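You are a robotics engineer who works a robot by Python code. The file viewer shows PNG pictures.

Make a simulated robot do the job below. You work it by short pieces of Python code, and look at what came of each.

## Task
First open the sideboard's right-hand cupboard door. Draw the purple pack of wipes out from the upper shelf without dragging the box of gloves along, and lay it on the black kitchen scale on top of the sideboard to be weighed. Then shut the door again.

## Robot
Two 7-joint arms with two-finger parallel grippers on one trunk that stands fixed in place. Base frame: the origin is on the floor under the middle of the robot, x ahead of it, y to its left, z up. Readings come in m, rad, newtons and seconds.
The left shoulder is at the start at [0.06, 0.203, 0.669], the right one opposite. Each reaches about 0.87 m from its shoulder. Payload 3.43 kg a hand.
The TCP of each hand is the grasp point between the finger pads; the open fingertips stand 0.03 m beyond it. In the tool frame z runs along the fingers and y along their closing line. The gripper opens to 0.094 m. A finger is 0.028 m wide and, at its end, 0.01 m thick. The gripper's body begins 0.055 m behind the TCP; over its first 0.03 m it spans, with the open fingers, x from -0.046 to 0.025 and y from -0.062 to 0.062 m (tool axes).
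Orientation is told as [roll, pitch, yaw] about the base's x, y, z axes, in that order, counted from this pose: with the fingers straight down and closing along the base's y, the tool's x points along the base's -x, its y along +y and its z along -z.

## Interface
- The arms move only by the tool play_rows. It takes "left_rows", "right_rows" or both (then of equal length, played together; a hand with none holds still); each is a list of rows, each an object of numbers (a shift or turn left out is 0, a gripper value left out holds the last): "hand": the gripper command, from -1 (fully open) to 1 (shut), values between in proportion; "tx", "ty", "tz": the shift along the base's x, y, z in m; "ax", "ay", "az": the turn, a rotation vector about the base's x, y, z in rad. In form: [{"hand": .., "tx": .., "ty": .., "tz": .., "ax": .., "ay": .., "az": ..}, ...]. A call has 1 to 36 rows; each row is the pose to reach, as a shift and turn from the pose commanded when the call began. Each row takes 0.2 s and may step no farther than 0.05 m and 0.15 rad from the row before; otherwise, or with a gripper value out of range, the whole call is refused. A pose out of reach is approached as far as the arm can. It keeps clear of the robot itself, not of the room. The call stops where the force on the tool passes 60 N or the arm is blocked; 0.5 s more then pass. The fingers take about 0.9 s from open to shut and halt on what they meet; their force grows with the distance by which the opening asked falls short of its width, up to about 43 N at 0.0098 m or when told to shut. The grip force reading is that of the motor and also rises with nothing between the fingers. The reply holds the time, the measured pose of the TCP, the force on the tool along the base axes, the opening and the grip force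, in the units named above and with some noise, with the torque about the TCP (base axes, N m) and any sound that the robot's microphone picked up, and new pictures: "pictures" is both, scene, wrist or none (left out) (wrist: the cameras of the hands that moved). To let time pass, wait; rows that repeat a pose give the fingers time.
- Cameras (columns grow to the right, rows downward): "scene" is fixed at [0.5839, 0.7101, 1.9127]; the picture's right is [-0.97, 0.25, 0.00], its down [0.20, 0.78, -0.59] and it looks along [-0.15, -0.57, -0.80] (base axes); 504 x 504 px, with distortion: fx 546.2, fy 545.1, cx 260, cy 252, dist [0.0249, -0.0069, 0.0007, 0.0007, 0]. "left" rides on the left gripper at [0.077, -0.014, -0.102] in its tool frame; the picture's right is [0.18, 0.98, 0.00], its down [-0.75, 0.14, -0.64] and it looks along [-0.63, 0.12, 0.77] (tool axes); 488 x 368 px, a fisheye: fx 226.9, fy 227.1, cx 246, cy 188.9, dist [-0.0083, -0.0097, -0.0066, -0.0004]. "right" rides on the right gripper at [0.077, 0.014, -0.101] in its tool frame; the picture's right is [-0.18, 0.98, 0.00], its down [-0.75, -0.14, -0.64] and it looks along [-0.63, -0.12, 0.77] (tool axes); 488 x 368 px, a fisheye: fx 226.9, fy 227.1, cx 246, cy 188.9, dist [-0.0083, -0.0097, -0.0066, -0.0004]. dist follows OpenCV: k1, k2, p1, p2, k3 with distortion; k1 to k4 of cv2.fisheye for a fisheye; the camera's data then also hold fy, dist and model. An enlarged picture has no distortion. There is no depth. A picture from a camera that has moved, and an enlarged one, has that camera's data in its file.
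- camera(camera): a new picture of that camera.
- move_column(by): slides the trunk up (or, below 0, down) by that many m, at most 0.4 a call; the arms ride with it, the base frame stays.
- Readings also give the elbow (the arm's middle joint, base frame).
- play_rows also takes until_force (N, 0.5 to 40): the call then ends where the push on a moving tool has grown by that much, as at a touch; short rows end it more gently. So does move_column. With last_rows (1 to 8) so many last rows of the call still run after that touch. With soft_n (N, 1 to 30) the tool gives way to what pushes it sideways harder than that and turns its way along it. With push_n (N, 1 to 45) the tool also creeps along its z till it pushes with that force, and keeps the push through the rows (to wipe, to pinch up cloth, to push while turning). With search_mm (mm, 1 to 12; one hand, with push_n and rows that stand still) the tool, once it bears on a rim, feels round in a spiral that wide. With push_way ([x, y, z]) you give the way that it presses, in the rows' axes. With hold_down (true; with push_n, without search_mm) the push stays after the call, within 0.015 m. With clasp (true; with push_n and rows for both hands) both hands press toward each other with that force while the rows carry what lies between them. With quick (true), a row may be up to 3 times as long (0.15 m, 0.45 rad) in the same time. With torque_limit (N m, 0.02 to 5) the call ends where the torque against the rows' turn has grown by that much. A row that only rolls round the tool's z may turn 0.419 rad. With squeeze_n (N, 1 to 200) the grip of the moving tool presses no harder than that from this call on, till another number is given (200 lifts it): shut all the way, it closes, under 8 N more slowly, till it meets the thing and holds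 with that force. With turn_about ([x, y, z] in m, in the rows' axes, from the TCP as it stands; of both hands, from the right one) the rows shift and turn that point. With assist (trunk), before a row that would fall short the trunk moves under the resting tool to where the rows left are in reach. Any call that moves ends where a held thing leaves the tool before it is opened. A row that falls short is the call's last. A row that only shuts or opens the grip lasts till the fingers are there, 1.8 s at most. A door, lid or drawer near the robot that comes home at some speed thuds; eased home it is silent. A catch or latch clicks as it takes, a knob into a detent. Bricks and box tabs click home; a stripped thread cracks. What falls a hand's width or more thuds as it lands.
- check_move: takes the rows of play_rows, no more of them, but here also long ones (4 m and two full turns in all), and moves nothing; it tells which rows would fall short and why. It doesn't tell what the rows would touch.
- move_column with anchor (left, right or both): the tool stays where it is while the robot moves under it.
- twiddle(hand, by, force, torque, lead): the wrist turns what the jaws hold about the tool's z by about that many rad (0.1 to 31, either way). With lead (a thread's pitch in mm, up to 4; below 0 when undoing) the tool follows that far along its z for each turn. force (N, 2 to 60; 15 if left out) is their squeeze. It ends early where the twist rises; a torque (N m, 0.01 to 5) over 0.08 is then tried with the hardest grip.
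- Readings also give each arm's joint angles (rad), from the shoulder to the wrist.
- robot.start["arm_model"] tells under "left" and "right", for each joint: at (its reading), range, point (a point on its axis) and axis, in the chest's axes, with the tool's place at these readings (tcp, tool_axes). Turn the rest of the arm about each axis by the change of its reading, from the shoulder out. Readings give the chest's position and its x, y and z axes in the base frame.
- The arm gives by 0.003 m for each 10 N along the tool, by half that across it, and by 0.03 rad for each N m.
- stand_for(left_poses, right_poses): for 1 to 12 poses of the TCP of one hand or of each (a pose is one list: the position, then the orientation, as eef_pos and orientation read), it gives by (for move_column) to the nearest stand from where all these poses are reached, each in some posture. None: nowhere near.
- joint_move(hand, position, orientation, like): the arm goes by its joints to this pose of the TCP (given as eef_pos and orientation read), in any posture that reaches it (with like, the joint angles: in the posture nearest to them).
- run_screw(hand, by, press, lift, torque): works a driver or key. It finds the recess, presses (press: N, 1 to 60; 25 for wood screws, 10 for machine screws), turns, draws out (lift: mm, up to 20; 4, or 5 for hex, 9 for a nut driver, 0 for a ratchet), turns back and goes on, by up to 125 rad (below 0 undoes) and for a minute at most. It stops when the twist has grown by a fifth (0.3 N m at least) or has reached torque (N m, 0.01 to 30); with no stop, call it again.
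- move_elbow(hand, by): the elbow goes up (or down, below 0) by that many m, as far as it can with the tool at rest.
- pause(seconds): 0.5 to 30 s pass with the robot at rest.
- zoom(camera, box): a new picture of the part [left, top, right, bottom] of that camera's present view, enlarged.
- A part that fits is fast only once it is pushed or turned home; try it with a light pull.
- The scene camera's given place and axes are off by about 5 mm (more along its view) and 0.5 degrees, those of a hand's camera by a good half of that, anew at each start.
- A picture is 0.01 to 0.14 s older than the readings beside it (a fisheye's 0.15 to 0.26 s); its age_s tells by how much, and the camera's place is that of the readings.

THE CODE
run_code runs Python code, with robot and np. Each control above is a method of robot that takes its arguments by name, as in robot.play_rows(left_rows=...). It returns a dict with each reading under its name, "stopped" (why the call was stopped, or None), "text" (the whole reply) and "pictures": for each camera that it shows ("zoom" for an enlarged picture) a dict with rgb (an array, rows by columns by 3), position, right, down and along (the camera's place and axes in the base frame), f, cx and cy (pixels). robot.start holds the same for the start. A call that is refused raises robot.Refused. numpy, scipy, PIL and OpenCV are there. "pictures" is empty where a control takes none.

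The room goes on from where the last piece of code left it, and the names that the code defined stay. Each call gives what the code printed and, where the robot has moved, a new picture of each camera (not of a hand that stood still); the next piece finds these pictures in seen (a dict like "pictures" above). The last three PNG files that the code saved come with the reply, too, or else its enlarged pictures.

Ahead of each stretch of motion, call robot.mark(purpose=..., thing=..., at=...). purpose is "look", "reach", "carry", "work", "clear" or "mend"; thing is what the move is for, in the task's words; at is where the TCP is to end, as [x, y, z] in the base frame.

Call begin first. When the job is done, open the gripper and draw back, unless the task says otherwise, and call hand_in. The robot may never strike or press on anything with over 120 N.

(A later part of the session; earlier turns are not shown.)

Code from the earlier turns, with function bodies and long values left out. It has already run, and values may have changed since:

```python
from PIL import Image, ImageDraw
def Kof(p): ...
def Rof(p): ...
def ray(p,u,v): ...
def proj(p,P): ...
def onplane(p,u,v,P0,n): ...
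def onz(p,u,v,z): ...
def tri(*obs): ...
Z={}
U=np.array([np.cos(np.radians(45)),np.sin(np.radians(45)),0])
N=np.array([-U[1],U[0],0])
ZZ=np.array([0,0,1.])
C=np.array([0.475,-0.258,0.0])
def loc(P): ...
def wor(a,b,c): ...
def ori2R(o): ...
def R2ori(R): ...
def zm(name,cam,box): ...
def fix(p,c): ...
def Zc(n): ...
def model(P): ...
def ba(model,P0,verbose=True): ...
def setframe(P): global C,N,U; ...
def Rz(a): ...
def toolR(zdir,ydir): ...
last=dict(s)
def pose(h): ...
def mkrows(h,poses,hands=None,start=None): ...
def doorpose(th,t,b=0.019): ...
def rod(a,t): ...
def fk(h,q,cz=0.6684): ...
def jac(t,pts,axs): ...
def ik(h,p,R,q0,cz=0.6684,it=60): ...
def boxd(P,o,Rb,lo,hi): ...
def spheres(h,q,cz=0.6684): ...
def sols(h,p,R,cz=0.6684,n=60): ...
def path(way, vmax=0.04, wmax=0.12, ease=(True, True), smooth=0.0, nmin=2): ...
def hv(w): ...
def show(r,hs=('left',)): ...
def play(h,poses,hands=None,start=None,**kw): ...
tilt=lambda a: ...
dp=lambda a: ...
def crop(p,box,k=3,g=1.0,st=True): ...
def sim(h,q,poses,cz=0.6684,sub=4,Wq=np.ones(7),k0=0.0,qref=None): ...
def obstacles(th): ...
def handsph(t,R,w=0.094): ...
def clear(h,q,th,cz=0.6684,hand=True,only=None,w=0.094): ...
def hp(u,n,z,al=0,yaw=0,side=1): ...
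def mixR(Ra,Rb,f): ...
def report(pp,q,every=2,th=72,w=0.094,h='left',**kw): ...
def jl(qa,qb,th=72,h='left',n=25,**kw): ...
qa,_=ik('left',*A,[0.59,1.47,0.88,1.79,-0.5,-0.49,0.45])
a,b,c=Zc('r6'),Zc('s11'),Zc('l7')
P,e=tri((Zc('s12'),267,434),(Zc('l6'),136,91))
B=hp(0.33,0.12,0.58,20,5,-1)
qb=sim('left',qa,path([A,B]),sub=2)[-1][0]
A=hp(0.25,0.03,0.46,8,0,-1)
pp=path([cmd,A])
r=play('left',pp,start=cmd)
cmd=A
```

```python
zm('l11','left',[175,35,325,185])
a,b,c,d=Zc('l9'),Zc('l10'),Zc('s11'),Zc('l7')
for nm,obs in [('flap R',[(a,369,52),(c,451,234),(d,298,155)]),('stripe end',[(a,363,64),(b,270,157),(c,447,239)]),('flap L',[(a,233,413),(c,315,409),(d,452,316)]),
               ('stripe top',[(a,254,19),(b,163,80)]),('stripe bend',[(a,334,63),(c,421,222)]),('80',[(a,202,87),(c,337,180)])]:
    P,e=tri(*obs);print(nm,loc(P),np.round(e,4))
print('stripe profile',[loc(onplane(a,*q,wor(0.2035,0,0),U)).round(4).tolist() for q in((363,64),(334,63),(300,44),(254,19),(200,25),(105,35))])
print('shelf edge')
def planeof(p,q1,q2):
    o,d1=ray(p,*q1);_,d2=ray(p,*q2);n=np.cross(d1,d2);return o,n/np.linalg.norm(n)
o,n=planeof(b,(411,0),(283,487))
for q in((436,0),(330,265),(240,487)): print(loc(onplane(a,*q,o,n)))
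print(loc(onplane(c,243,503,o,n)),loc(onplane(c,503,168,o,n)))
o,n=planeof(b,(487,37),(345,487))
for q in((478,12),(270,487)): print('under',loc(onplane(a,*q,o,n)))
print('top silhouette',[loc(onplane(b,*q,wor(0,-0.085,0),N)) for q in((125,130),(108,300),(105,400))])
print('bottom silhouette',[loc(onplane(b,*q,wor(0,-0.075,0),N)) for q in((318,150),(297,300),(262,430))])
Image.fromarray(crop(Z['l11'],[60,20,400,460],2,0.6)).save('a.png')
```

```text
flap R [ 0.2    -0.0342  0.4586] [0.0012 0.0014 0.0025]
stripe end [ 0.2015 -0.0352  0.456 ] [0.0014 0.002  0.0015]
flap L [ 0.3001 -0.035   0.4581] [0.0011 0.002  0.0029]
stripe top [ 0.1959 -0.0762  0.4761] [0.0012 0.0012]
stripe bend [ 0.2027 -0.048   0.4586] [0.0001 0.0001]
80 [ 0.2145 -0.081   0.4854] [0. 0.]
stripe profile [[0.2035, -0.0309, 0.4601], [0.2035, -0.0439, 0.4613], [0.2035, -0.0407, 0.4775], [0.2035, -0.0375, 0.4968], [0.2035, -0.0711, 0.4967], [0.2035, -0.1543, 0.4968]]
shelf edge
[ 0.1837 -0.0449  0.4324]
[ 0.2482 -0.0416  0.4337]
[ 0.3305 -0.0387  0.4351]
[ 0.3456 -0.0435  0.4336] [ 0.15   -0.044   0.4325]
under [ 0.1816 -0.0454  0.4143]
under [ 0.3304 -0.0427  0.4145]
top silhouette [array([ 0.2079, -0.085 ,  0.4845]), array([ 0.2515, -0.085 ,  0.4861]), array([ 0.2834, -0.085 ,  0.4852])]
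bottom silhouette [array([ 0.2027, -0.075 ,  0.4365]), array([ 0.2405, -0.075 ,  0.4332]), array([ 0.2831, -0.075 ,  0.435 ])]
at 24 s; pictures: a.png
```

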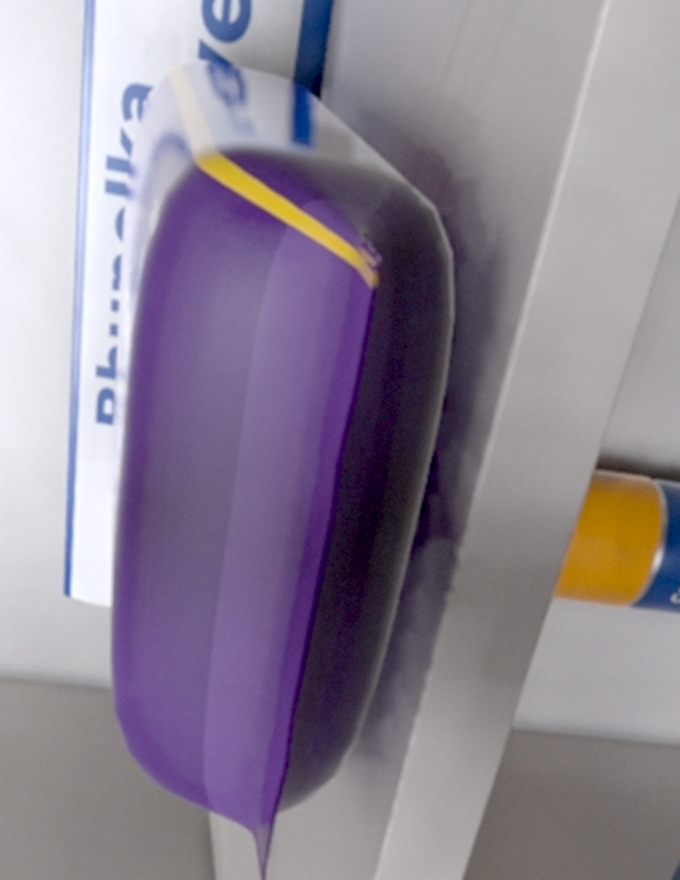

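```python
E=hp(0.25,-0.08,0.451,5,0,-1)
pp=path([cmd,hp(0.25,-0.01,0.452,5,0,-1),E],vmax=0.025,smooth=0.5);report(pp,last['left_joint angles'],only=('door','sideR','sideL'))
r=play('left',pp,start=cmd);cmd=E
zm('l12','left',[130,60,370,230])
```

```text
0 True [ 0.64 -0.07  0.46] [ 0.56  1.58  0.92  1.69 -0.58 -0.48  0.44] [0.37 0.34 0.59] (0.053, 'door', 'cam')
2 True [ 0.67 -0.1   0.45] [ 0.5   1.69  0.98  1.53 -0.69 -0.41  0.48] [0.37 0.31 0.57] (0.064, 'door', 'cam')
4 True [ 0.7  -0.13  0.45] [ 0.4   1.77  1.05  1.32 -0.74 -0.33  0.52] [0.38 0.27 0.56] (0.077, 'door', 'elbow')
6 True [ 0.71 -0.14  0.45] [ 0.34  1.81  1.1   1.21 -0.79 -0.28  0.55] [0.38 0.24 0.55] (0.056, 'door', 'elbow')
stopped: None clock 25.7 chest [0.0022, 0.0, 0.6672]
left {'eef_pos': [0.7136, -0.1442, 0.4514], 'orientation': [-1.479, -0.003, 0.787], 'ft_force': [-0.9, -0.8, -0.6], 'ft_torque': [-0.01, 0.01, -0.01], 'width': 0.0942, 'grasp_force': 0.1, 'joint angles': [0.339, 1.794, 1.082, 1.227, -0.766, -0.29, 0.538], 'elbow': [0.3849, 0.2473, 0.5556]} loc [ 0.2496 -0.0797  0.4514]
{"left joints allow a turn about the tool's z of": [5.76, -3.84]}
at 26 s; pictures: scene, left, 070_zoom.png
```

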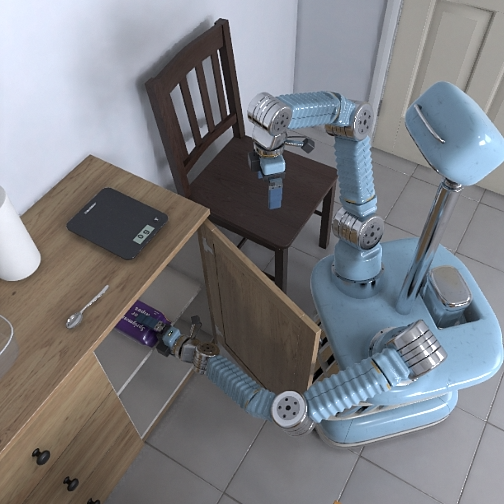

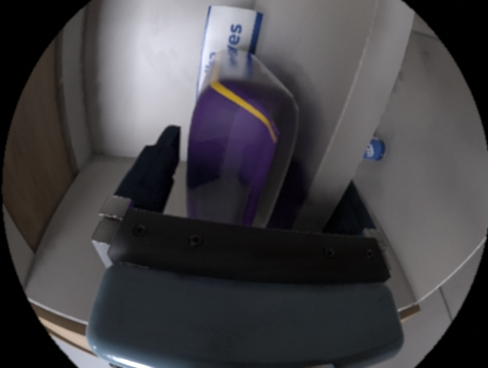

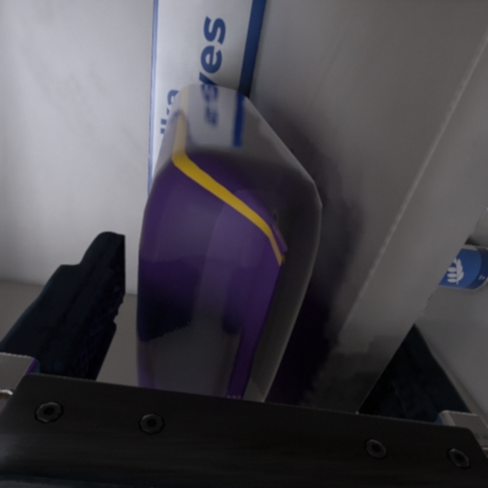

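```python
robot.mark(purpose='work',thing='purple pack of wipes',at=wor(0.25,-0.013,0.44).tolist())
pp=[(cmd[0]-ZZ*d,cmd[1]) for d in (0.004,0.007,0.009,0.011,0.012,0.013,0.014,0.015,0.016,0.017,0.018,0.019,0.02,0.021)]
r=play('left',pp,start=cmd,until_force=9)
```

```text
stopped: stopped in row 8 (left hand): the force on the tool changed by as much as was asked; the commanded pose now lies on the row's line, as far along as the tool got clock 27.8 chest [0.002, 0.0, 0.6671]
left {'eef_pos': [0.7148, -0.1435, 0.4421], 'orientation': [-1.486, -0.005, 0.787], 'ft_force': [-0.1, 0.7, 3.0], 'ft_torque': [-0.06, -0.07, 0.0], 'width': 0.0942, 'grasp_force': 0.1, 'joint angles': [0.351, 1.834, 1.114, 1.206, -0.827, -0.272, 0.545], 'elbow': [0.382, 0.2424, 0.5422]} loc [ 0.2509 -0.08    0.4421]
{"left joints allow a turn about the tool's z of": [5.76, -3.665], 'stopped in row 8 (left hand)': "the force on the tool changed by as much as was asked; the commanded pose now lies on the row's line, as far along as the tool got"}
at 28 s; pictures: scene, left
```

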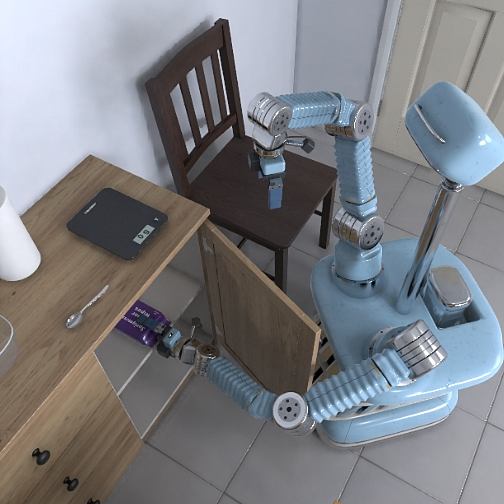

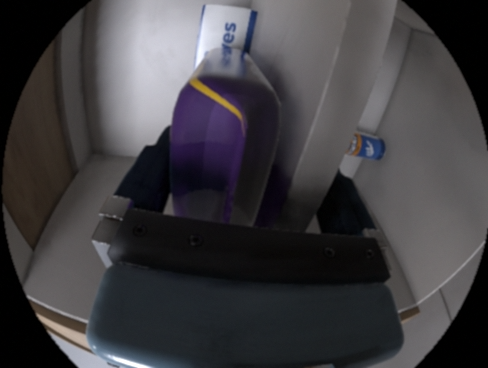

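```python
cmd=hp(0.25,-0.08,0.4415,5,0,-1)
pp=[hp(0.25,-0.08+d,0.4415-dz,5,0,-1) for d,dz in((0,0.003),(0.001,0.0045),(0.006,0.0045),(0.014,0.0045),(0.023,0.0045),(0.03,0.0045))]
r=play('left',pp,start=cmd);cmd=pp[-1];F=np.array(r['left_ft_force']);print('F u,n,z',F@U,F@N,F[2])
zm('s15','scene',[110,290,200,380]);zm('r7','right',[233,147,303,217])
```

```text
stopped: None clock 29.3 chest [0.0016, 0.0001, 0.6672]
left {'eef_pos': [0.6943, -0.1242, 0.4428], 'orientation': [-1.495, -0.006, 0.786], 'ft_force': [2.4, -2.9, 10.6], 'ft_torque': [-0.07, -0.19, 0.0], 'width': 0.0942, 'grasp_force': 0.0, 'joint angles': [0.431, 1.792, 1.059, 1.347, -0.789, -0.337, 0.511], 'elbow': [0.3729, 0.2728, 0.5463]} loc [ 0.2501 -0.0519  0.4428]
{"left joints allow a turn about the tool's z of": [5.585, -3.665]}
F u,n,z -0.35989745850058036 -3.7470620250223807 10.6
at 29 s; pictures: scene, left, 075_zoom.png, 076_zoom.png
```

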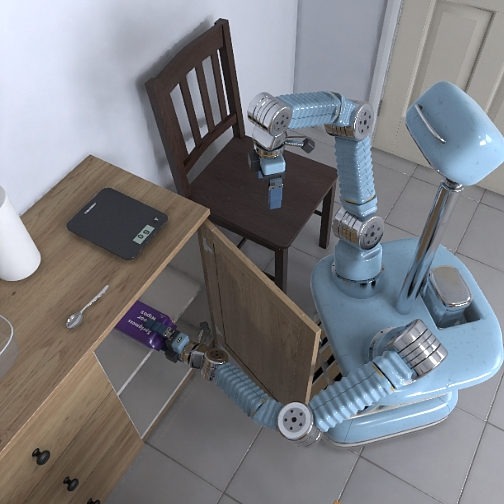

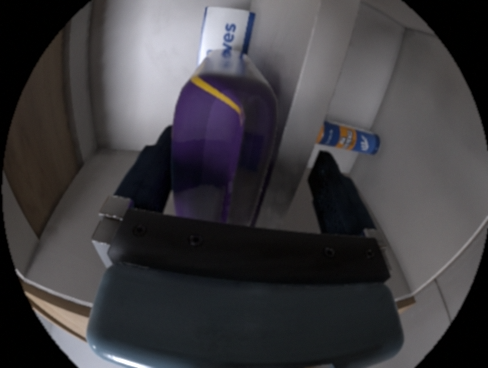

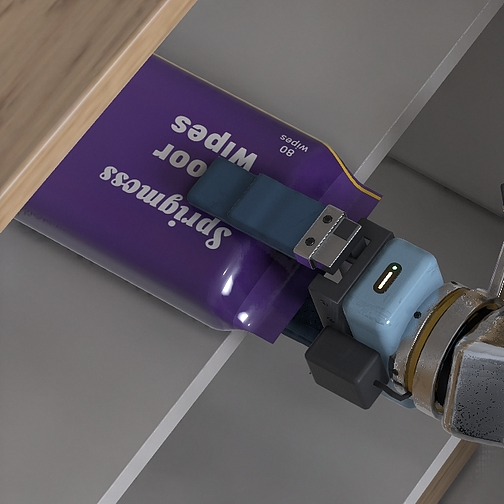

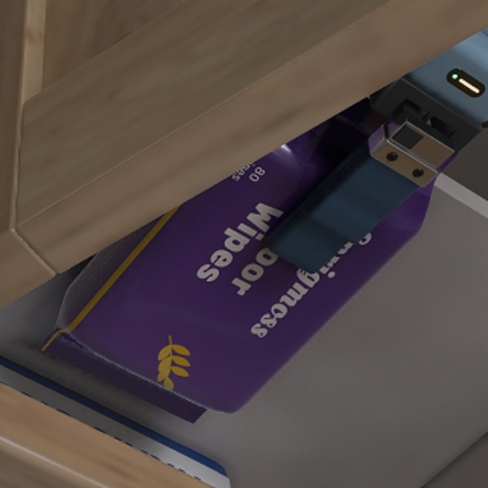

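```python
pp=[hp(0.25,-0.05+d,0.437+dz,5,0,-1) for d,dz in((0.004,0.0003),(0.012,0.0006),(0.021,0.001),(0.029,0.0012),(0.034,0.0014))]
r=play('left',pp,start=cmd);cmd=pp[-1];F=np.array(r['left_ft_force']);print('F u,n,z',F@U,F@N,F[2])
zm('s16','scene',[110,290,200,380]);zm('l13','left',[150,20,370,230]);zm('s17','scene',[60,175,175,270])
```

```text
stopped: None clock 30.7 chest [0.0017, 0.0001, 0.6672]
left {'eef_pos': [0.6696, -0.0998, 0.4426], 'orientation': [-1.493, -0.006, 0.786], 'ft_force': [1.6, -2.2, 8.3], 'ft_torque': [-0.03, -0.21, -0.04], 'width': 0.0942, 'grasp_force': 0.1, 'joint angles': [0.513, 1.735, 1.004, 1.501, -0.742, -0.4, 0.478], 'elbow': [0.3676, 0.3073, 0.5504]} loc [ 0.25   -0.0172  0.4426]
{"left joints allow a turn about the tool's z of": [5.76, -3.665]}
F u,n,z -0.4288124009802582 -2.6862836642405337 8.3
at 31 s; pictures: scene, left, 079_zoom.png, 080_zoom.png, 081_zoom.png
```

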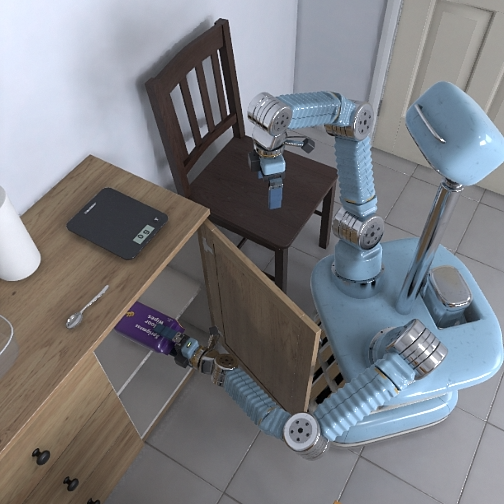

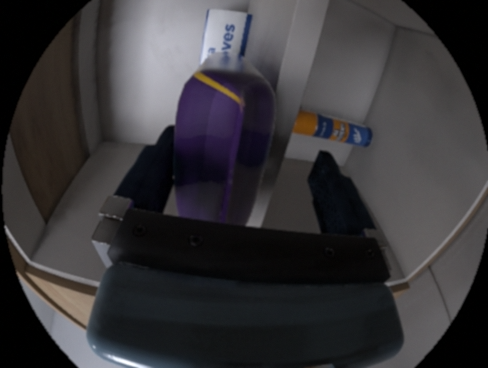

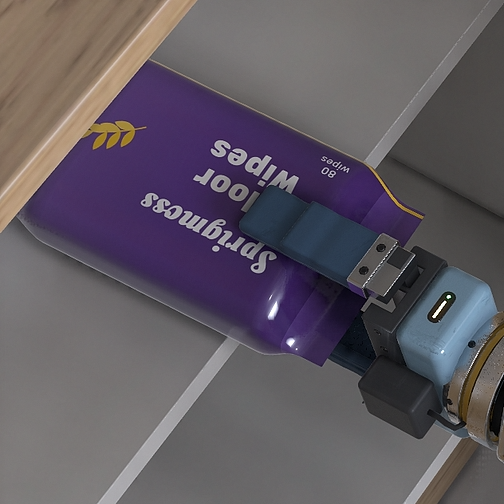

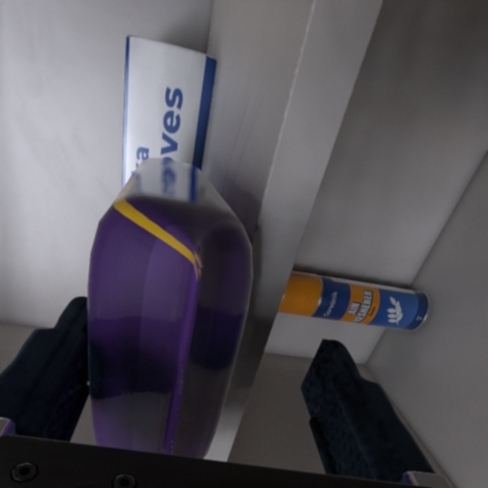

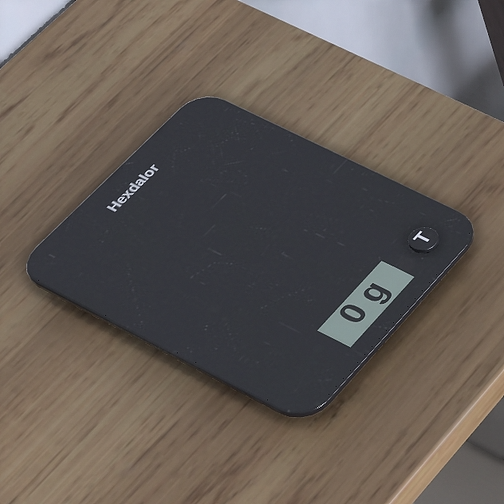

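```python
def edge(pls,u=0.25):
    A_=[];b_=[]
    for o,n in pls: A_.append([n@N,n[2]]);b_.append(n@(o-C-u*U))
    x=np.linalg.lstsq(np.array(A_),np.array(b_),rcond=None)[0];return x,np.array(A_)@x-b_
print('top',edge([planeof(Zc('l10'),(411,0),(283,487)),planeof(Zc('l12'),(477,75),(345,320)),planeof(Zc('l13'),(315,0),(258,222)),planeof(Zc('l9'),(436,0),(240,487))],0.22))
print('under',edge([planeof(Zc('l10'),(487,37),(345,487)),planeof(Zc('l12'),(487,207),(358,412)),planeof(Zc('l13'),(383,0),(228,460)),planeof(Zc('l9'),(478,12),(270,487))],0.22))
print('flap',loc(onz(Zc('s16'),321,367,0.458)),loc(onz(Zc('s16'),426,216,0.458)),'before',loc(onz(Zc('s14'),235,324,0.458)),loc(onz(Zc('s14'),348,179,0.458)))
print('finger tip',loc(onz(Zc('s16'),254,205,0.497)))
print('scale',[loc(onz(Zc('s17'),*q,0.815)).round(3).tolist() for q in((205,88),(483,228),(303,427),(15,272))],'T',loc(onz(Zc('s17'),423,238,0.817)),'disp',[loc(onz(Zc('s17'),*q,0.815)).round(3).tolist() for q in((382,261),(414,277),(351,347),(318,329))])
```

```text
top (array([-0.0474,  0.4314]), array([-0.0003, -0.0015,  0.0006,  0.0012]))
under (array([-0.0479,  0.4128]), array([-0.0002, -0.0008,  0.0001,  0.0009]))
flap [0.298  0.0206 0.458 ] [0.198  0.0167 0.458 ] before [ 0.3009 -0.0329  0.458 ] [ 0.2008 -0.0327  0.458 ]
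finger tip [ 0.2533 -0.0487  0.497 ]
scale [[0.082, -0.281, 0.815], [0.087, -0.063, 0.815], [0.256, -0.064, 0.815], [0.253, -0.281, 0.815]] T [ 0.1122 -0.0882  0.817 ] disp [[0.137, -0.1, 0.815], [0.138, -0.076, 0.815], [0.198, -0.076, 0.815], [0.197, -0.101, 0.815]]
at 31 s; pictures: none, as the robot has not moved
```

```python
G=hp(0.25,-0.0115,0.4595,0,0,-1)
robot.mark(purpose='reach',thing='purple pack of wipes',at=G[0].tolist())
pp=[hp(0.25,-0.015,0.448,3.5,0,-1),hp(0.25,-0.0125,0.456,1.2,0,-1),G,G]
r=play('left',pp,[-1,hv(0.082),hv(0.068),1],start=cmd,squeeze_n=35);cmd=G;F=np.array(r['left_ft_force']);print('F u,n,z',F@U,F@N,F[2])
zm('s18','scene',[110,290,200,380]);zm('l14','left',[150,20,370,230])
```

```text
stopped: None clock 32.8 chest [0.0019, 0.0002, 0.6672]
left {'eef_pos': [0.666, -0.0958, 0.4595], 'orientation': [-1.571, 0.004, 0.789], 'ft_force': [-1.5, 1.1, 2.5], 'ft_torque': [0.04, -0.05, -0.01], 'width': 0.0525, 'grasp_force': 33.9, 'joint angles': [0.567, 1.78, 1.07, 1.531, -0.859, -0.391, 0.506], 'elbow': [0.3575, 0.3161, 0.5341]} loc [ 0.2503 -0.0118  0.4595]
{"left joints allow a turn about the tool's z of": [5.585, -3.491]}
F u,n,z -0.2797298743521051 1.8389538323174281 2.5
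at 33 s; pictures: scene, left, 084_zoom.png, 085_zoom.png
```

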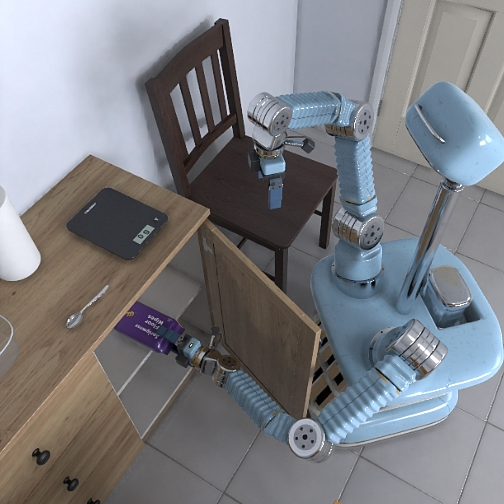

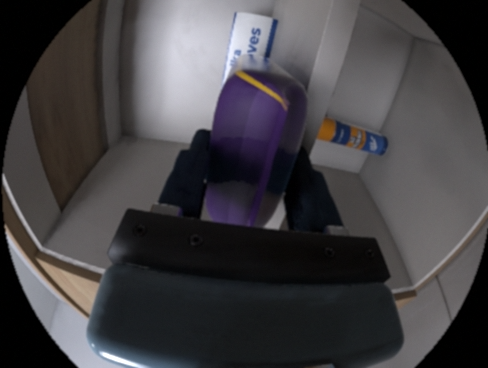

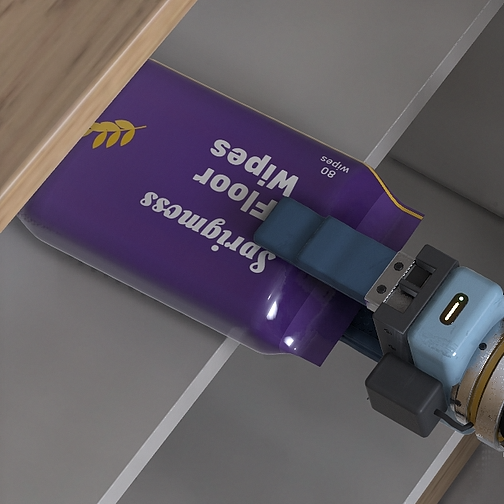

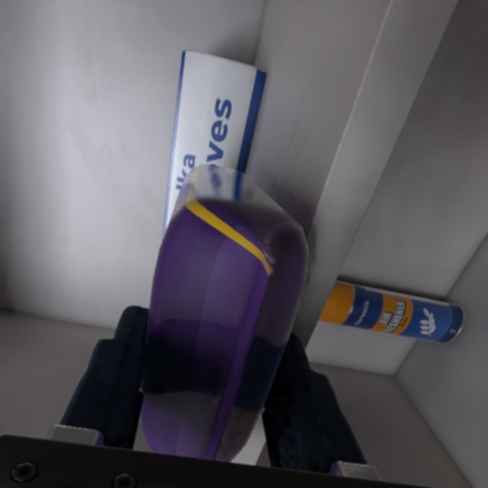

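```python
robot.mark(purpose='carry',thing='purple pack of wipes',at=wor(0.185,-0.03,0.845).tolist())
T1=hp(0.255,0.04,0.476,0,0,-1)
pp=path([cmd,hp(0.25,0.0,0.468,0,0,-1),T1],vmax=0.02,smooth=0.4)
r=play('left',pp,start=cmd);cmd=T1;F=np.array(r['left_ft_force']);print('F u,n,z',F@U,F@N,F[2],'T',np.array(r['left_ft_torque'])@U)
zm('l15','left',[150,20,370,230])
q=r['left_joint angles']
for u1,y1,y2,yf in ((0.31,0,0,0),(0.33,-10,-10,0),(0.34,10,10,0),(0.31,0,10,10),(0.31,0,-10,-10),(0.34,10,20,10),(0.34,0,-20,-15)):
    way=[cmd,hp(0.28,0.14,0.49,0,y1/2,-1),hp(u1,0.215,0.56,0,y1,-1),hp(u1-0.02,0.225,0.8,0,y2,-1),hp(0.26,0.19,0.875,0,y2,-1),hp(0.185,0.0,0.875,0,yf,-1),hp(0.185,-0.03,0.845,3,yf,-1)]
    pp=path(way,smooth=0.7);o=sim('left',q,pp,sub=2)
    print((u1,y1,y2,yf),len(pp),all(k for _,k in o),min(clear('left',x,72,only=('door','sideL','knob')) for x,_ in o),'min|q6| %.2f'%min(abs(x[5]) for x,_ in o),o[-1][0].round(2),fk('left',o[-1][0])[2][3].round(2))
```

```text
stopped: None clock 34.2 chest [0.0023, 0.0002, 0.6671]
left {'eef_pos': [0.6323, -0.0544, 0.4774], 'orientation': [-1.559, 0.001, 0.788], 'ft_force': [0.8, -0.1, -4.3], 'ft_torque': [0.23, 0.22, 0.01], 'width': 0.0524, 'grasp_force': 33.2, 'joint angles': [0.677, 1.656, 1.009, 1.752, -0.757, -0.464, 0.454], 'elbow': [0.3451, 0.3647, 0.5574]} loc [0.2558 0.0413 0.4774]
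{"left joints allow a turn about the tool's z of": [5.76, -3.84]}
F u,n,z 0.49389665693438733 -0.637233153774218 -4.3 T 0.31818562465298483
(0.31, 0, 0, 0) 22 True (0.033, 'door', 'cam') min|q6| 0.23 [-0.06  0.73  0.74  1.59  0.19 -0.31  0.66] [0.31 0.25 0.91]
(0.33, -10, -10, 0) 23 True (0.052, 'door', 'cam') min|q6| 0.02 [-0.16  0.68  0.57  1.59 -0.01 -0.31  0.95] [0.29 0.23 0.92]
(0.34, 10, 10, 0) 23 True (0.043, 'door', 'cam') min|q6| 0.33 [ 0.01  0.78  0.86  1.59  0.33 -0.33  0.45] [0.32 0.26 0.89]
(0.31, 0, 10, 10) 22 True (0.022, 'door', 'cam') min|q6| 0.36 [-0.08  0.77  0.81  1.63  0.51 -0.56  0.35] [0.31 0.24 0.9 ]
(0.31, 0, -10, -10) 22 True (0.045, 'door', 'cam') min|q6| 0.01 [ 0.07  0.82  0.9   1.53 -0.24 -0.11  0.94] [0.33 0.27 0.88]
(0.34, 10, 20, 10) 23 True (0.029, 'door', 'wrist') min|q6| 0.47 [ 0.    0.84  0.96  1.63  0.55 -0.61  0.19] [0.33 0.25 0.88]
(0.34, 0, -20, -15) 23 True (0.047, 'door', 'cam') min|q6| 0.00 [ 0.15  0.91  1.05  1.48 -0.53  0.01  1.1 ] [0.34 0.28 0.85]
at 34 s; pictures: scene, left, 088_zoom.png
```

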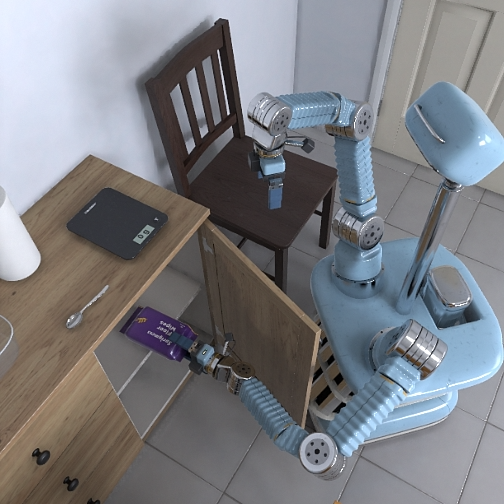

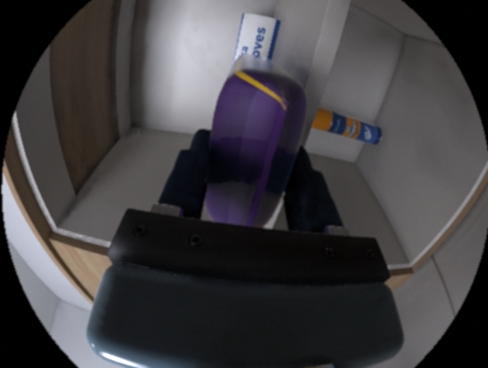

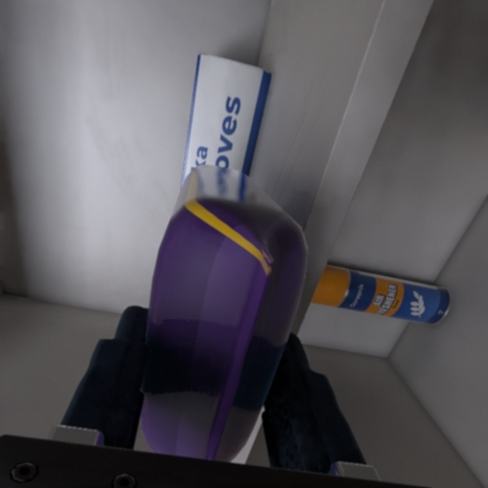

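```python
T2=hp(0.185,0.0,0.868,0,-2,-1)
way=[cmd,hp(0.295,0.14,0.49,0,1,-1),hp(0.335,0.22,0.56,0,3,-1),hp(0.33,0.23,0.8,0,3,-1),hp(0.3,0.205,0.885,0,3,-1),hp(0.21,0.07,0.88,0,0,-1),T2]
pp=path(way,smooth=0.7,vmax=0.036);print(len(pp));o=report(pp,last['left_joint angles'],w=0.053)
print([loc(p+R@np.array([0,0.026,0.19])).round(3).tolist() for p,R in pp[10:20]])
t=robot.check_move(left_rows=mkrows('left',pp,start=cmd))['text'];print(t)
if t.startswith('every'):
    r=play('left',pp,start=cmd);cmd=T2
    zm('l16','left',[200,0,420,220]);zm('s19','scene',[60,165,220,325])
```

```text
25
0 True [ 0.63 -0.05  0.48] [ 0.72  1.67  1.02  1.76 -0.8  -0.45  0.46] [0.34 0.37 0.55] (0.052, 'door', 'cam')
2 True [0.61 0.01 0.49] [ 0.87  1.6   1.02  1.9  -0.83 -0.43  0.47] [0.3  0.42 0.56] (0.056, 'door', 'cam')
4 True [0.58 0.06 0.51] [ 1.03  1.5   1.05  2.04 -0.83 -0.39  0.5 ] [0.26 0.47 0.58] (0.06, 'door', 'cam')
6 True [0.57 0.11 0.55] [ 1.15  1.37  1.13  2.16 -0.79 -0.35  0.55] [0.23 0.5  0.62] (0.066, 'door', 'cam')
8 True [0.56 0.13 0.61] [ 1.18  1.2   1.23  2.23 -0.67 -0.35  0.6 ] [0.21 0.51 0.68] (0.067, 'door', 'cam')
10 True [0.56 0.13 0.68] [ 1.18  1.02  1.35  2.25 -0.53 -0.33  0.68] [0.2  0.51 0.74] (0.064, 'door', 'cam')
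12 True [0.55 0.13 0.75] [ 1.21  0.86  1.5   2.23 -0.41 -0.27  0.77] [0.18 0.5  0.8 ] (0.062, 'door', 'cam')
14 True [0.55 0.12 0.82] [ 1.23  0.71  1.62  2.17 -0.31 -0.2   0.85] [0.17 0.48 0.85] (0.074, 'door', 'cam')
16 True [0.55 0.09 0.87] [ 1.15  0.56  1.65  2.09 -0.2  -0.17  0.92] [0.16 0.44 0.89] (0.105, 'door', 'cam')
18 True [0.56 0.03 0.88] [ 0.85  0.48  1.43  2.02 -0.13 -0.24  0.94] [0.19 0.4  0.92] (0.102, 'door', 'wrist')
20 True [ 0.57 -0.04  0.88] [ 0.47  0.5   1.13  1.93 -0.03 -0.31  0.88] [0.23 0.35 0.93] (0.077, 'top', 'finger')
22 True [ 0.6  -0.1   0.87] [ 0.17  0.61  0.93  1.78  0.05 -0.33  0.79] [0.27 0.3  0.92] (0.033, 'top', 'finger')
24 True [ 0.61 -0.13  0.87] [ 0.07  0.68  0.86  1.68  0.07 -0.32  0.75] [0.29 0.28 0.91] (0.025, 'top', 'finger')
[[0.342, 0.035, 0.657], [0.342, 0.037, 0.691], [0.341, 0.038, 0.726], [0.339, 0.038, 0.76], [0.332, 0.034, 0.792], [0.322, 0.025, 0.823], [0.309, 0.012, 0.848], [0.291, -0.011, 0.857], [0.27, -0.039, 0.857], [0.249, -0.068, 0.856]]
every row is in reach
stopped: None clock 40.3 chest [0.0022, 0.0, 0.6671]
left {'eef_pos': [0.6129, -0.1318, 0.8673], 'orientation': [-1.564, -0.001, 0.755], 'ft_force': [0.5, -0.2, -4.8], 'ft_torque': [0.24, 0.22, 0.0], 'width': 0.0523, 'grasp_force': 33.0, 'joint angles': [0.061, 0.661, 0.855, 1.691, 0.087, -0.316, 0.747], 'elbow': [0.291, 0.2767, 0.9138]} loc [0.1873 0.0004 0.8673]
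{"left joints allow a turn about the tool's z of": [6.283, -4.538]}
at 40 s; pictures: scene, left, 092_zoom.png, 093_zoom.png
```

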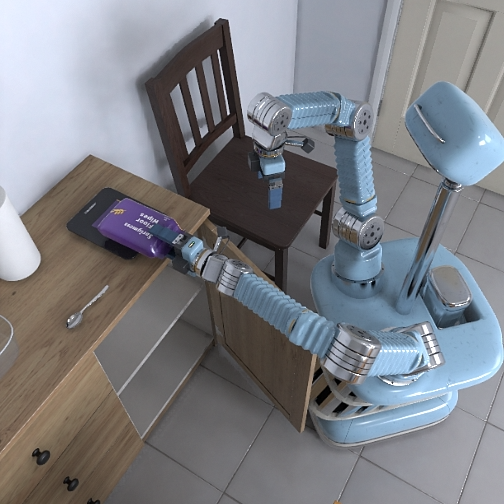

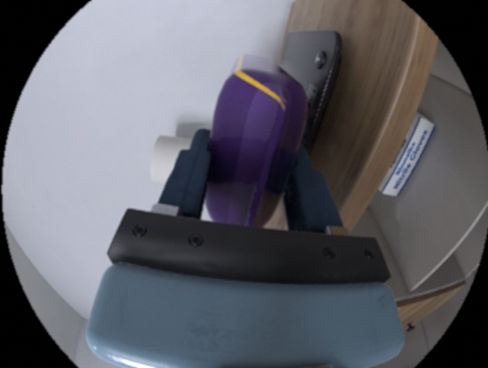

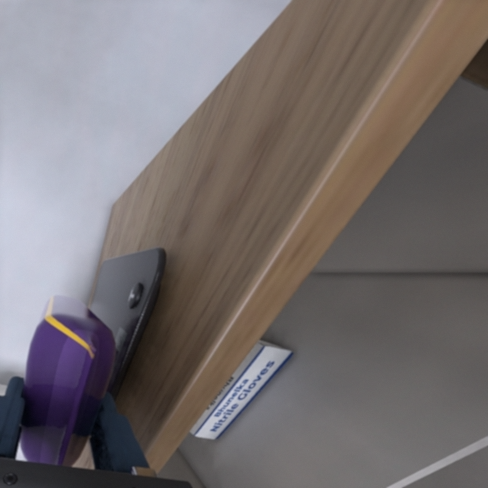

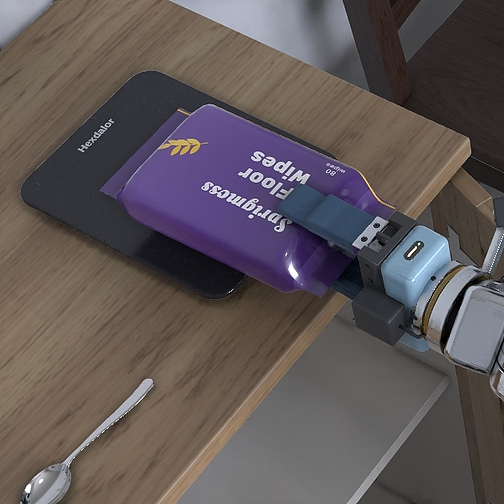

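```python
zm('l17','left',[275,20,355,110]);zm('r8','right',[110,190,290,368]);zm('s20','scene',[130,200,215,285])
```

```text
at 40 s; pictures: 095_zoom.png, 096_zoom.png, 097_zoom.png
```

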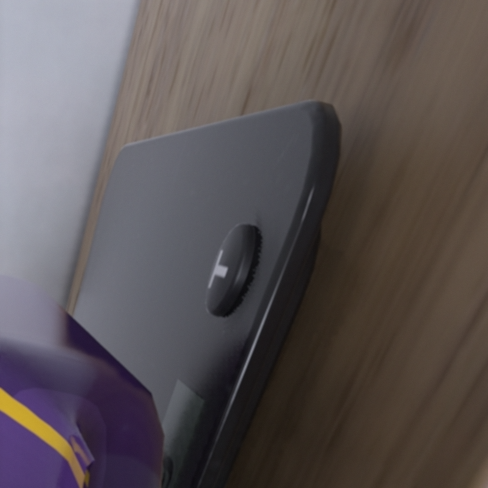

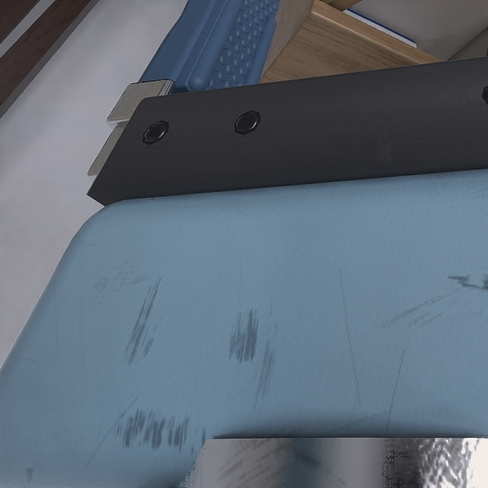

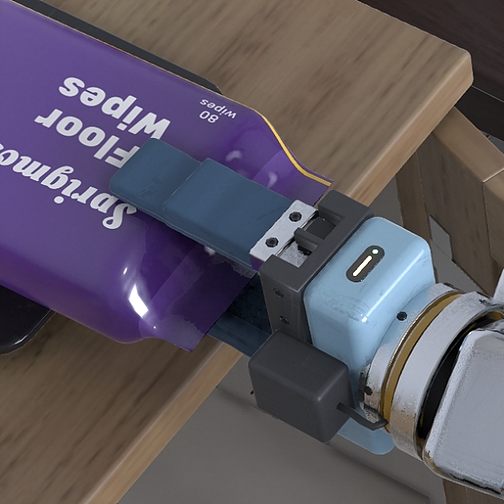

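```python
a,b=Zc('l17'),Zc('s17')
for nm,pa,pb in [('T',(219,269),(423,237)),('disp back R',(178,379),(382,261)),('disp front R',(204,402),(414,277))]:
    P,e=tri((a,*pa),(b,*pb));print(nm,loc(P),e[0])
o,n=planeof(b,(468,250),(330,405))
print('front edge top',[loc(onplane(a,*q,o,n)) for q in((310,190),(250,350),(198,480))])
o,n=planeof(b,(235,103),(455,213))
print('right edge top',[loc(onplane(a,*q,o,n)) for q in((150,139),(280,106))])
print('base line',[loc(onz(a,*q,0.7975)) for q in((318,250),(275,365),(228,480))])
print('sideboard edge',edge([planeof(Zc('l16'),(441,0),(150,455)),planeof(Zc('s20'),(468,52),(62,500))],0.15))
print('sideboard under',edge([planeof(Zc('l16'),(487,42),(160,470)),planeof(Zc('s20'),(472,82),(92,500))],0.15))
print('back corner',loc(tri((Zc('l16'),113,204),(Zc('s1'),174,47))[0]))
p,R=pose('left')
print('pack',[loc(onz(Zc('s19'),*q,p[2])).round(4).tolist() for q in((100,192),(178,107))],[loc(onz(Zc('s20'),*q,p[2])).round(4).tolist() for q in((192,351),(334,181))])
print('finger tip',loc(onz(Zc('s20'),123,160,p[2]+0.036)),'step',loc(onz(Zc('s20'),188,181,p[2]+0.039)),'metal',loc(onz(Zc('s20'),272,225,p[2]+0.04)))
print('body top',[loc(onplane(Zc('s20'),*q,p+R@np.array([0,0,-0.055]),R[:,2]))-loc(p) for q in((260,265),(332,188))])
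```

```text
T [ 0.1151 -0.0851  0.8221] 0.0004165240328349053
disp back R [ 0.1399 -0.097   0.8188] 0.0003050670422104283
disp front R [ 0.1402 -0.0734  0.8186] 0.00040372831418183393
front edge top [array([ 0.1004, -0.0583,  0.8191]), array([ 0.127 , -0.0587,  0.8183]), array([ 0.1541, -0.0586,  0.8185])]
right edge top [array([ 0.0886, -0.1895,  0.8235]), array([ 0.0843, -0.1071,  0.8136])]
base line [array([ 0.1077, -0.0939,  0.7975]), array([ 0.1318, -0.0911,  0.7975]), array([ 0.1607, -0.0903,  0.7975])]
sideboard edge (array([-0.0123,  0.786 ]), array([-0.,  0.]))
sideboard under (array([-0.0114,  0.7676]), array([0., 0.]))
back corner [ 0.0012 -0.4168  0.7996]
pack [[0.2399, -0.1813, 0.8673], [0.1389, -0.1858, 0.8673]] [[0.2339, 0.03, 0.8673], [0.134, 0.0288, 0.8673]]
finger tip [ 0.1896 -0.0306  0.9033] step [0.1869 0.0003 0.9063] metal [0.1887 0.0429 0.9073]
body top [array([0.0237, 0.0539, 0.0469]), array([-0.0224,  0.0554,  0.0458])]
at 40 s; pictures: none, as the robot has not moved
```

```python
robot.mark(purpose='carry',thing='purple pack of wipes',at=wor(0.187,-0.02,0.845).tolist())
pp=[hp(0.187,n_,z_,0,-2,-1) for n_,z_ in((-0.007,0.865),(-0.016,0.858),(-0.02,0.851),(-0.02,0.848),(-0.02,0.846),(-0.02,0.8445),(-0.02,0.843),(-0.02,0.8415),(-0.02,0.84),(-0.02,0.8385),(-0.02,0.837))]
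r=play('left',pp,start=cmd,until_force=3.5);F=np.array(r['left_ft_force']);print('F u,n,z',F@U,F@N,F[2],'T',np.array(r['left_ft_torque'])@U)
zm('l18','left',[240,40,370,200]);zm('s21','scene',[70,175,200,305])
```

```text
stopped: stopped in row 9 (left hand): the force on the tool changed by as much as was asked; the commanded pose now lies on the row's line, as far along as the tool got clock 43.1 chest [0.002, 0.0, 0.6672]
left {'eef_pos': [0.6287, -0.1448, 0.8437], 'orientation': [-1.579, 0.001, 0.75], 'ft_force': [1.0, 0.9, -0.3], 'ft_torque': [0.03, -0.01, 0.07], 'width': 0.0523, 'grasp_force': 32.5, 'joint angles': [0.059, 0.763, 0.867, 1.651, 0.024, -0.351, 0.731], 'elbow': [0.3166, 0.2733, 0.8896]} loc [ 0.1892 -0.02    0.8437]
{"left joints allow a turn about the tool's z of": [6.283, -4.538], 'stopped in row 9 (left hand)': "the force on the tool changed by as much as was asked; the commanded pose now lies on the row's line, as far along as the tool got"}
F u,n,z 1.3433812500281135 -0.07298504691307248 -0.3 T 0.0140942317761363
at 43 s; pictures: scene, left, 099_zoom.png, 100_zoom.png
```

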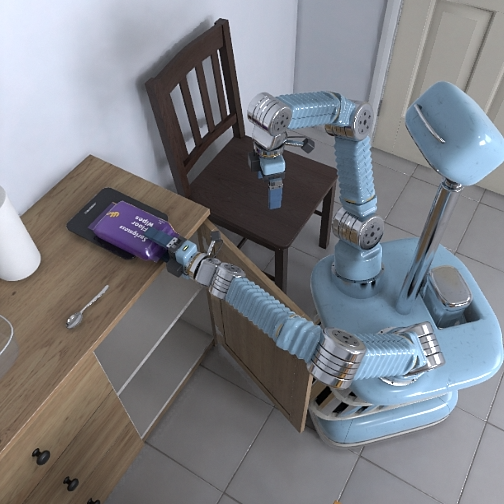

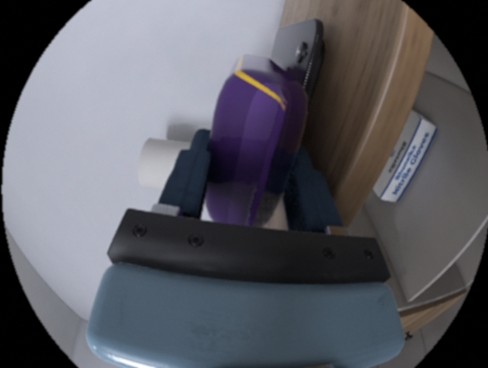

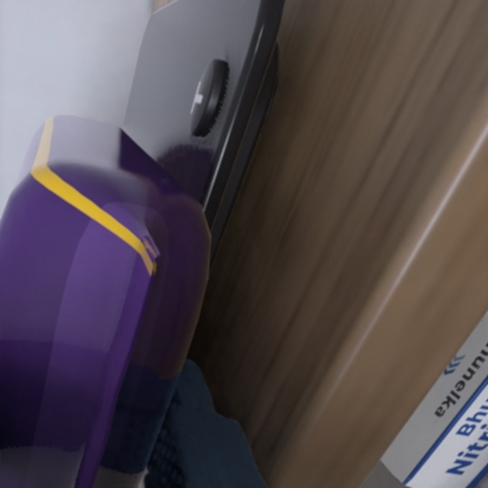

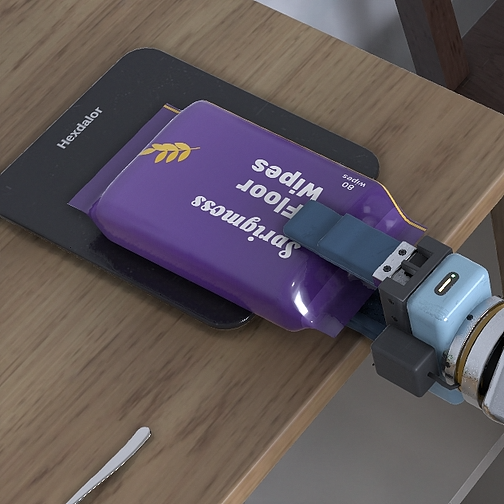

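```python
print('sideboard edge',edge([planeof(Zc('l16'),(441,0),(150,455)),planeof(Zc('l18'),(487,126),(338,372)),planeof(Zc('s20'),(468,52),(62,500))],0.15))
def tp(u,n,z,al=0,yaw=-2):
    p,R=hp(u,n,z,al,yaw,-1);return p-0.03*R[:,2],R
cmd=hp(0.1885,-0.02,0.8435,-0.2,-2,-1)
robot.mark(purpose='carry',thing='purple pack of wipes',at=tp(0.183,-0.103,0.846,15)[0].tolist())
pp=[tp(0.1875,-0.05,0.8437,0),tp(0.1875,-0.043,0.8442,0.5),tp(0.188,-0.028,0.845,3),tp(0.188,-0.014,0.846,8),tp(0.188,-0.008,0.846,13),tp(0.188,-0.007,0.846,15)]
r=play('left',[cmd]+pp[1:],[hv(0.06),hv(0.06),hv(0.06),hv(0.056),hv(0.04),hv(0.026)],start=cmd);cmd=pp[-1];F=np.array(r['left_ft_force']);print('F u,n,z',F@U,F@N,F[2])
zm('l19','left',[170,30,370,220]);zm('s22','scene',[70,175,200,305])
```

```text
sideboard edge (array([-0.0087,  0.7915]), array([ 0.002 , -0.0016, -0.0004]))
stopped: None clock 45.1 chest [0.0019, 0.0, 0.6672]
left {'eef_pos': [0.5974, -0.1163, 0.8535], 'orientation': [-1.304, -0.002, 0.749], 'ft_force': [-0.3, -0.4, -0.4], 'ft_torque': [-0.01, -0.01, 0.02], 'width': 0.0266, 'grasp_force': 0.0, 'joint angles': [-0.237, 0.468, 0.419, 1.662, 0.353, -0.005, 0.735], 'elbow': [0.2344, 0.249, 0.9627]} loc [0.1873 0.0223 0.8535]
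{"left joints allow a turn about the tool's z of": [5.76, -3.491]}
F u,n,z -0.4950937464736212 -0.0698726141110646 -0.4
at 45 s; pictures: scene, left, 103_zoom.png, 104_zoom.png
```

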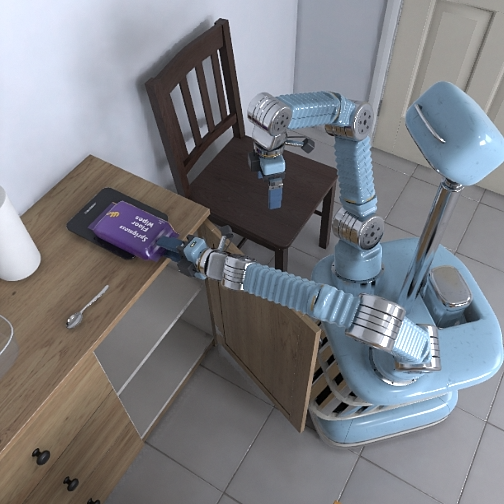

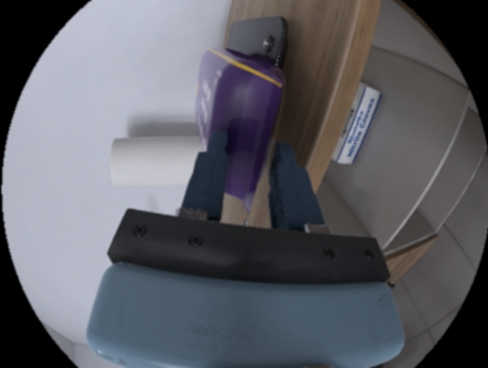

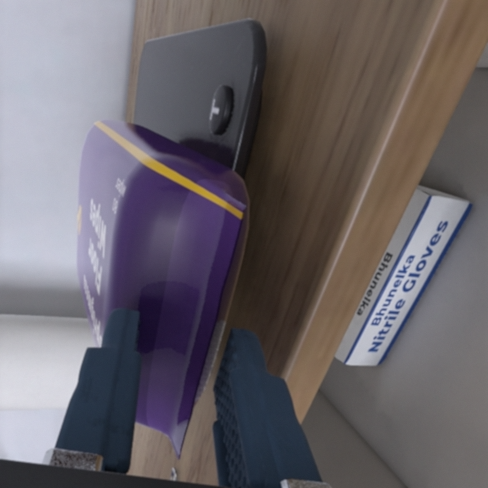

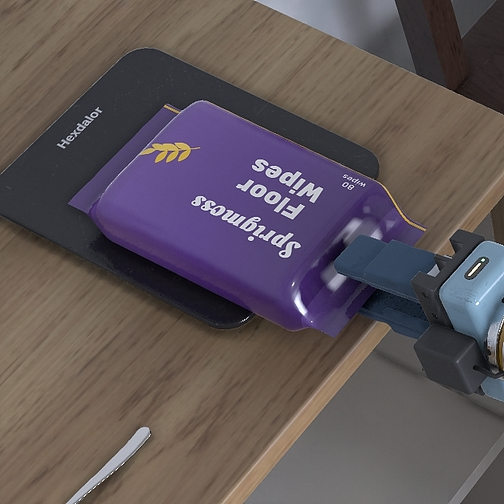

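```python
E2=tp(0.184,-0.098,0.8468,15)
pp=path([cmd,E2],vmax=0.008);report(pp,last['left_joint angles'],every=4,w=0.026)
r=play('left',pp,start=cmd,until_force=7);F=np.array(r['left_ft_force']);print('F u,n,z',F@U,F@N,F[2])
if r['stopped'] is None: cmd=E2
zm('l20','left',[170,0,370,220]);zm('s23','scene',[60,175,175,270])
```

```text
0 True [ 0.6  -0.12  0.85] [-0.23  0.49  0.42  1.65  0.35 -0.01  0.73] [0.24 0.25 0.96] (0.021, 'top', 'finger')
4 True [ 0.62 -0.14  0.85] [-0.33  0.55  0.33  1.54  0.36  0.02  0.74] [0.25 0.22 0.95] (0.02, 'top', 'finger')
8 True [ 0.64 -0.16  0.85] [-0.42  0.64  0.24  1.41  0.37  0.06  0.76] [0.27 0.19 0.94] (0.021, 'top', 'finger')
12 True [ 0.66 -0.18  0.85] [-0.48  0.72  0.17  1.28  0.37  0.11  0.79] [0.28 0.17 0.93] (0.019, 'top', 'body')
13 True [ 0.66 -0.18  0.85] [-0.49  0.73  0.16  1.26  0.37  0.11  0.79] [0.28 0.17 0.93] (0.018, 'top', 'body')
stopped: None clock 49.4 chest [0.002, -0.0002, 0.6672]
left {'eef_pos': [0.6602, -0.1829, 0.8531], 'orientation': [-1.304, 0.001, 0.751], 'ft_force': [-0.1, 0.3, -1.3], 'ft_torque': [-0.01, 0.03, 0.0], 'width': 0.0266, 'grasp_force': 0.7, 'joint angles': [-0.504, 0.714, 0.143, 1.269, 0.374, 0.117, 0.796], 'elbow': [0.277, 0.1634, 0.9368]} loc [ 0.1845 -0.0692  0.8531]
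{"left joints allow a turn about the tool's z of": [5.061, -2.967]}
F u,n,z 0.14189998939275003 0.28260288924626625 -1.3
at 49 s; pictures: scene, left, 107_zoom.png, 108_zoom.png
```

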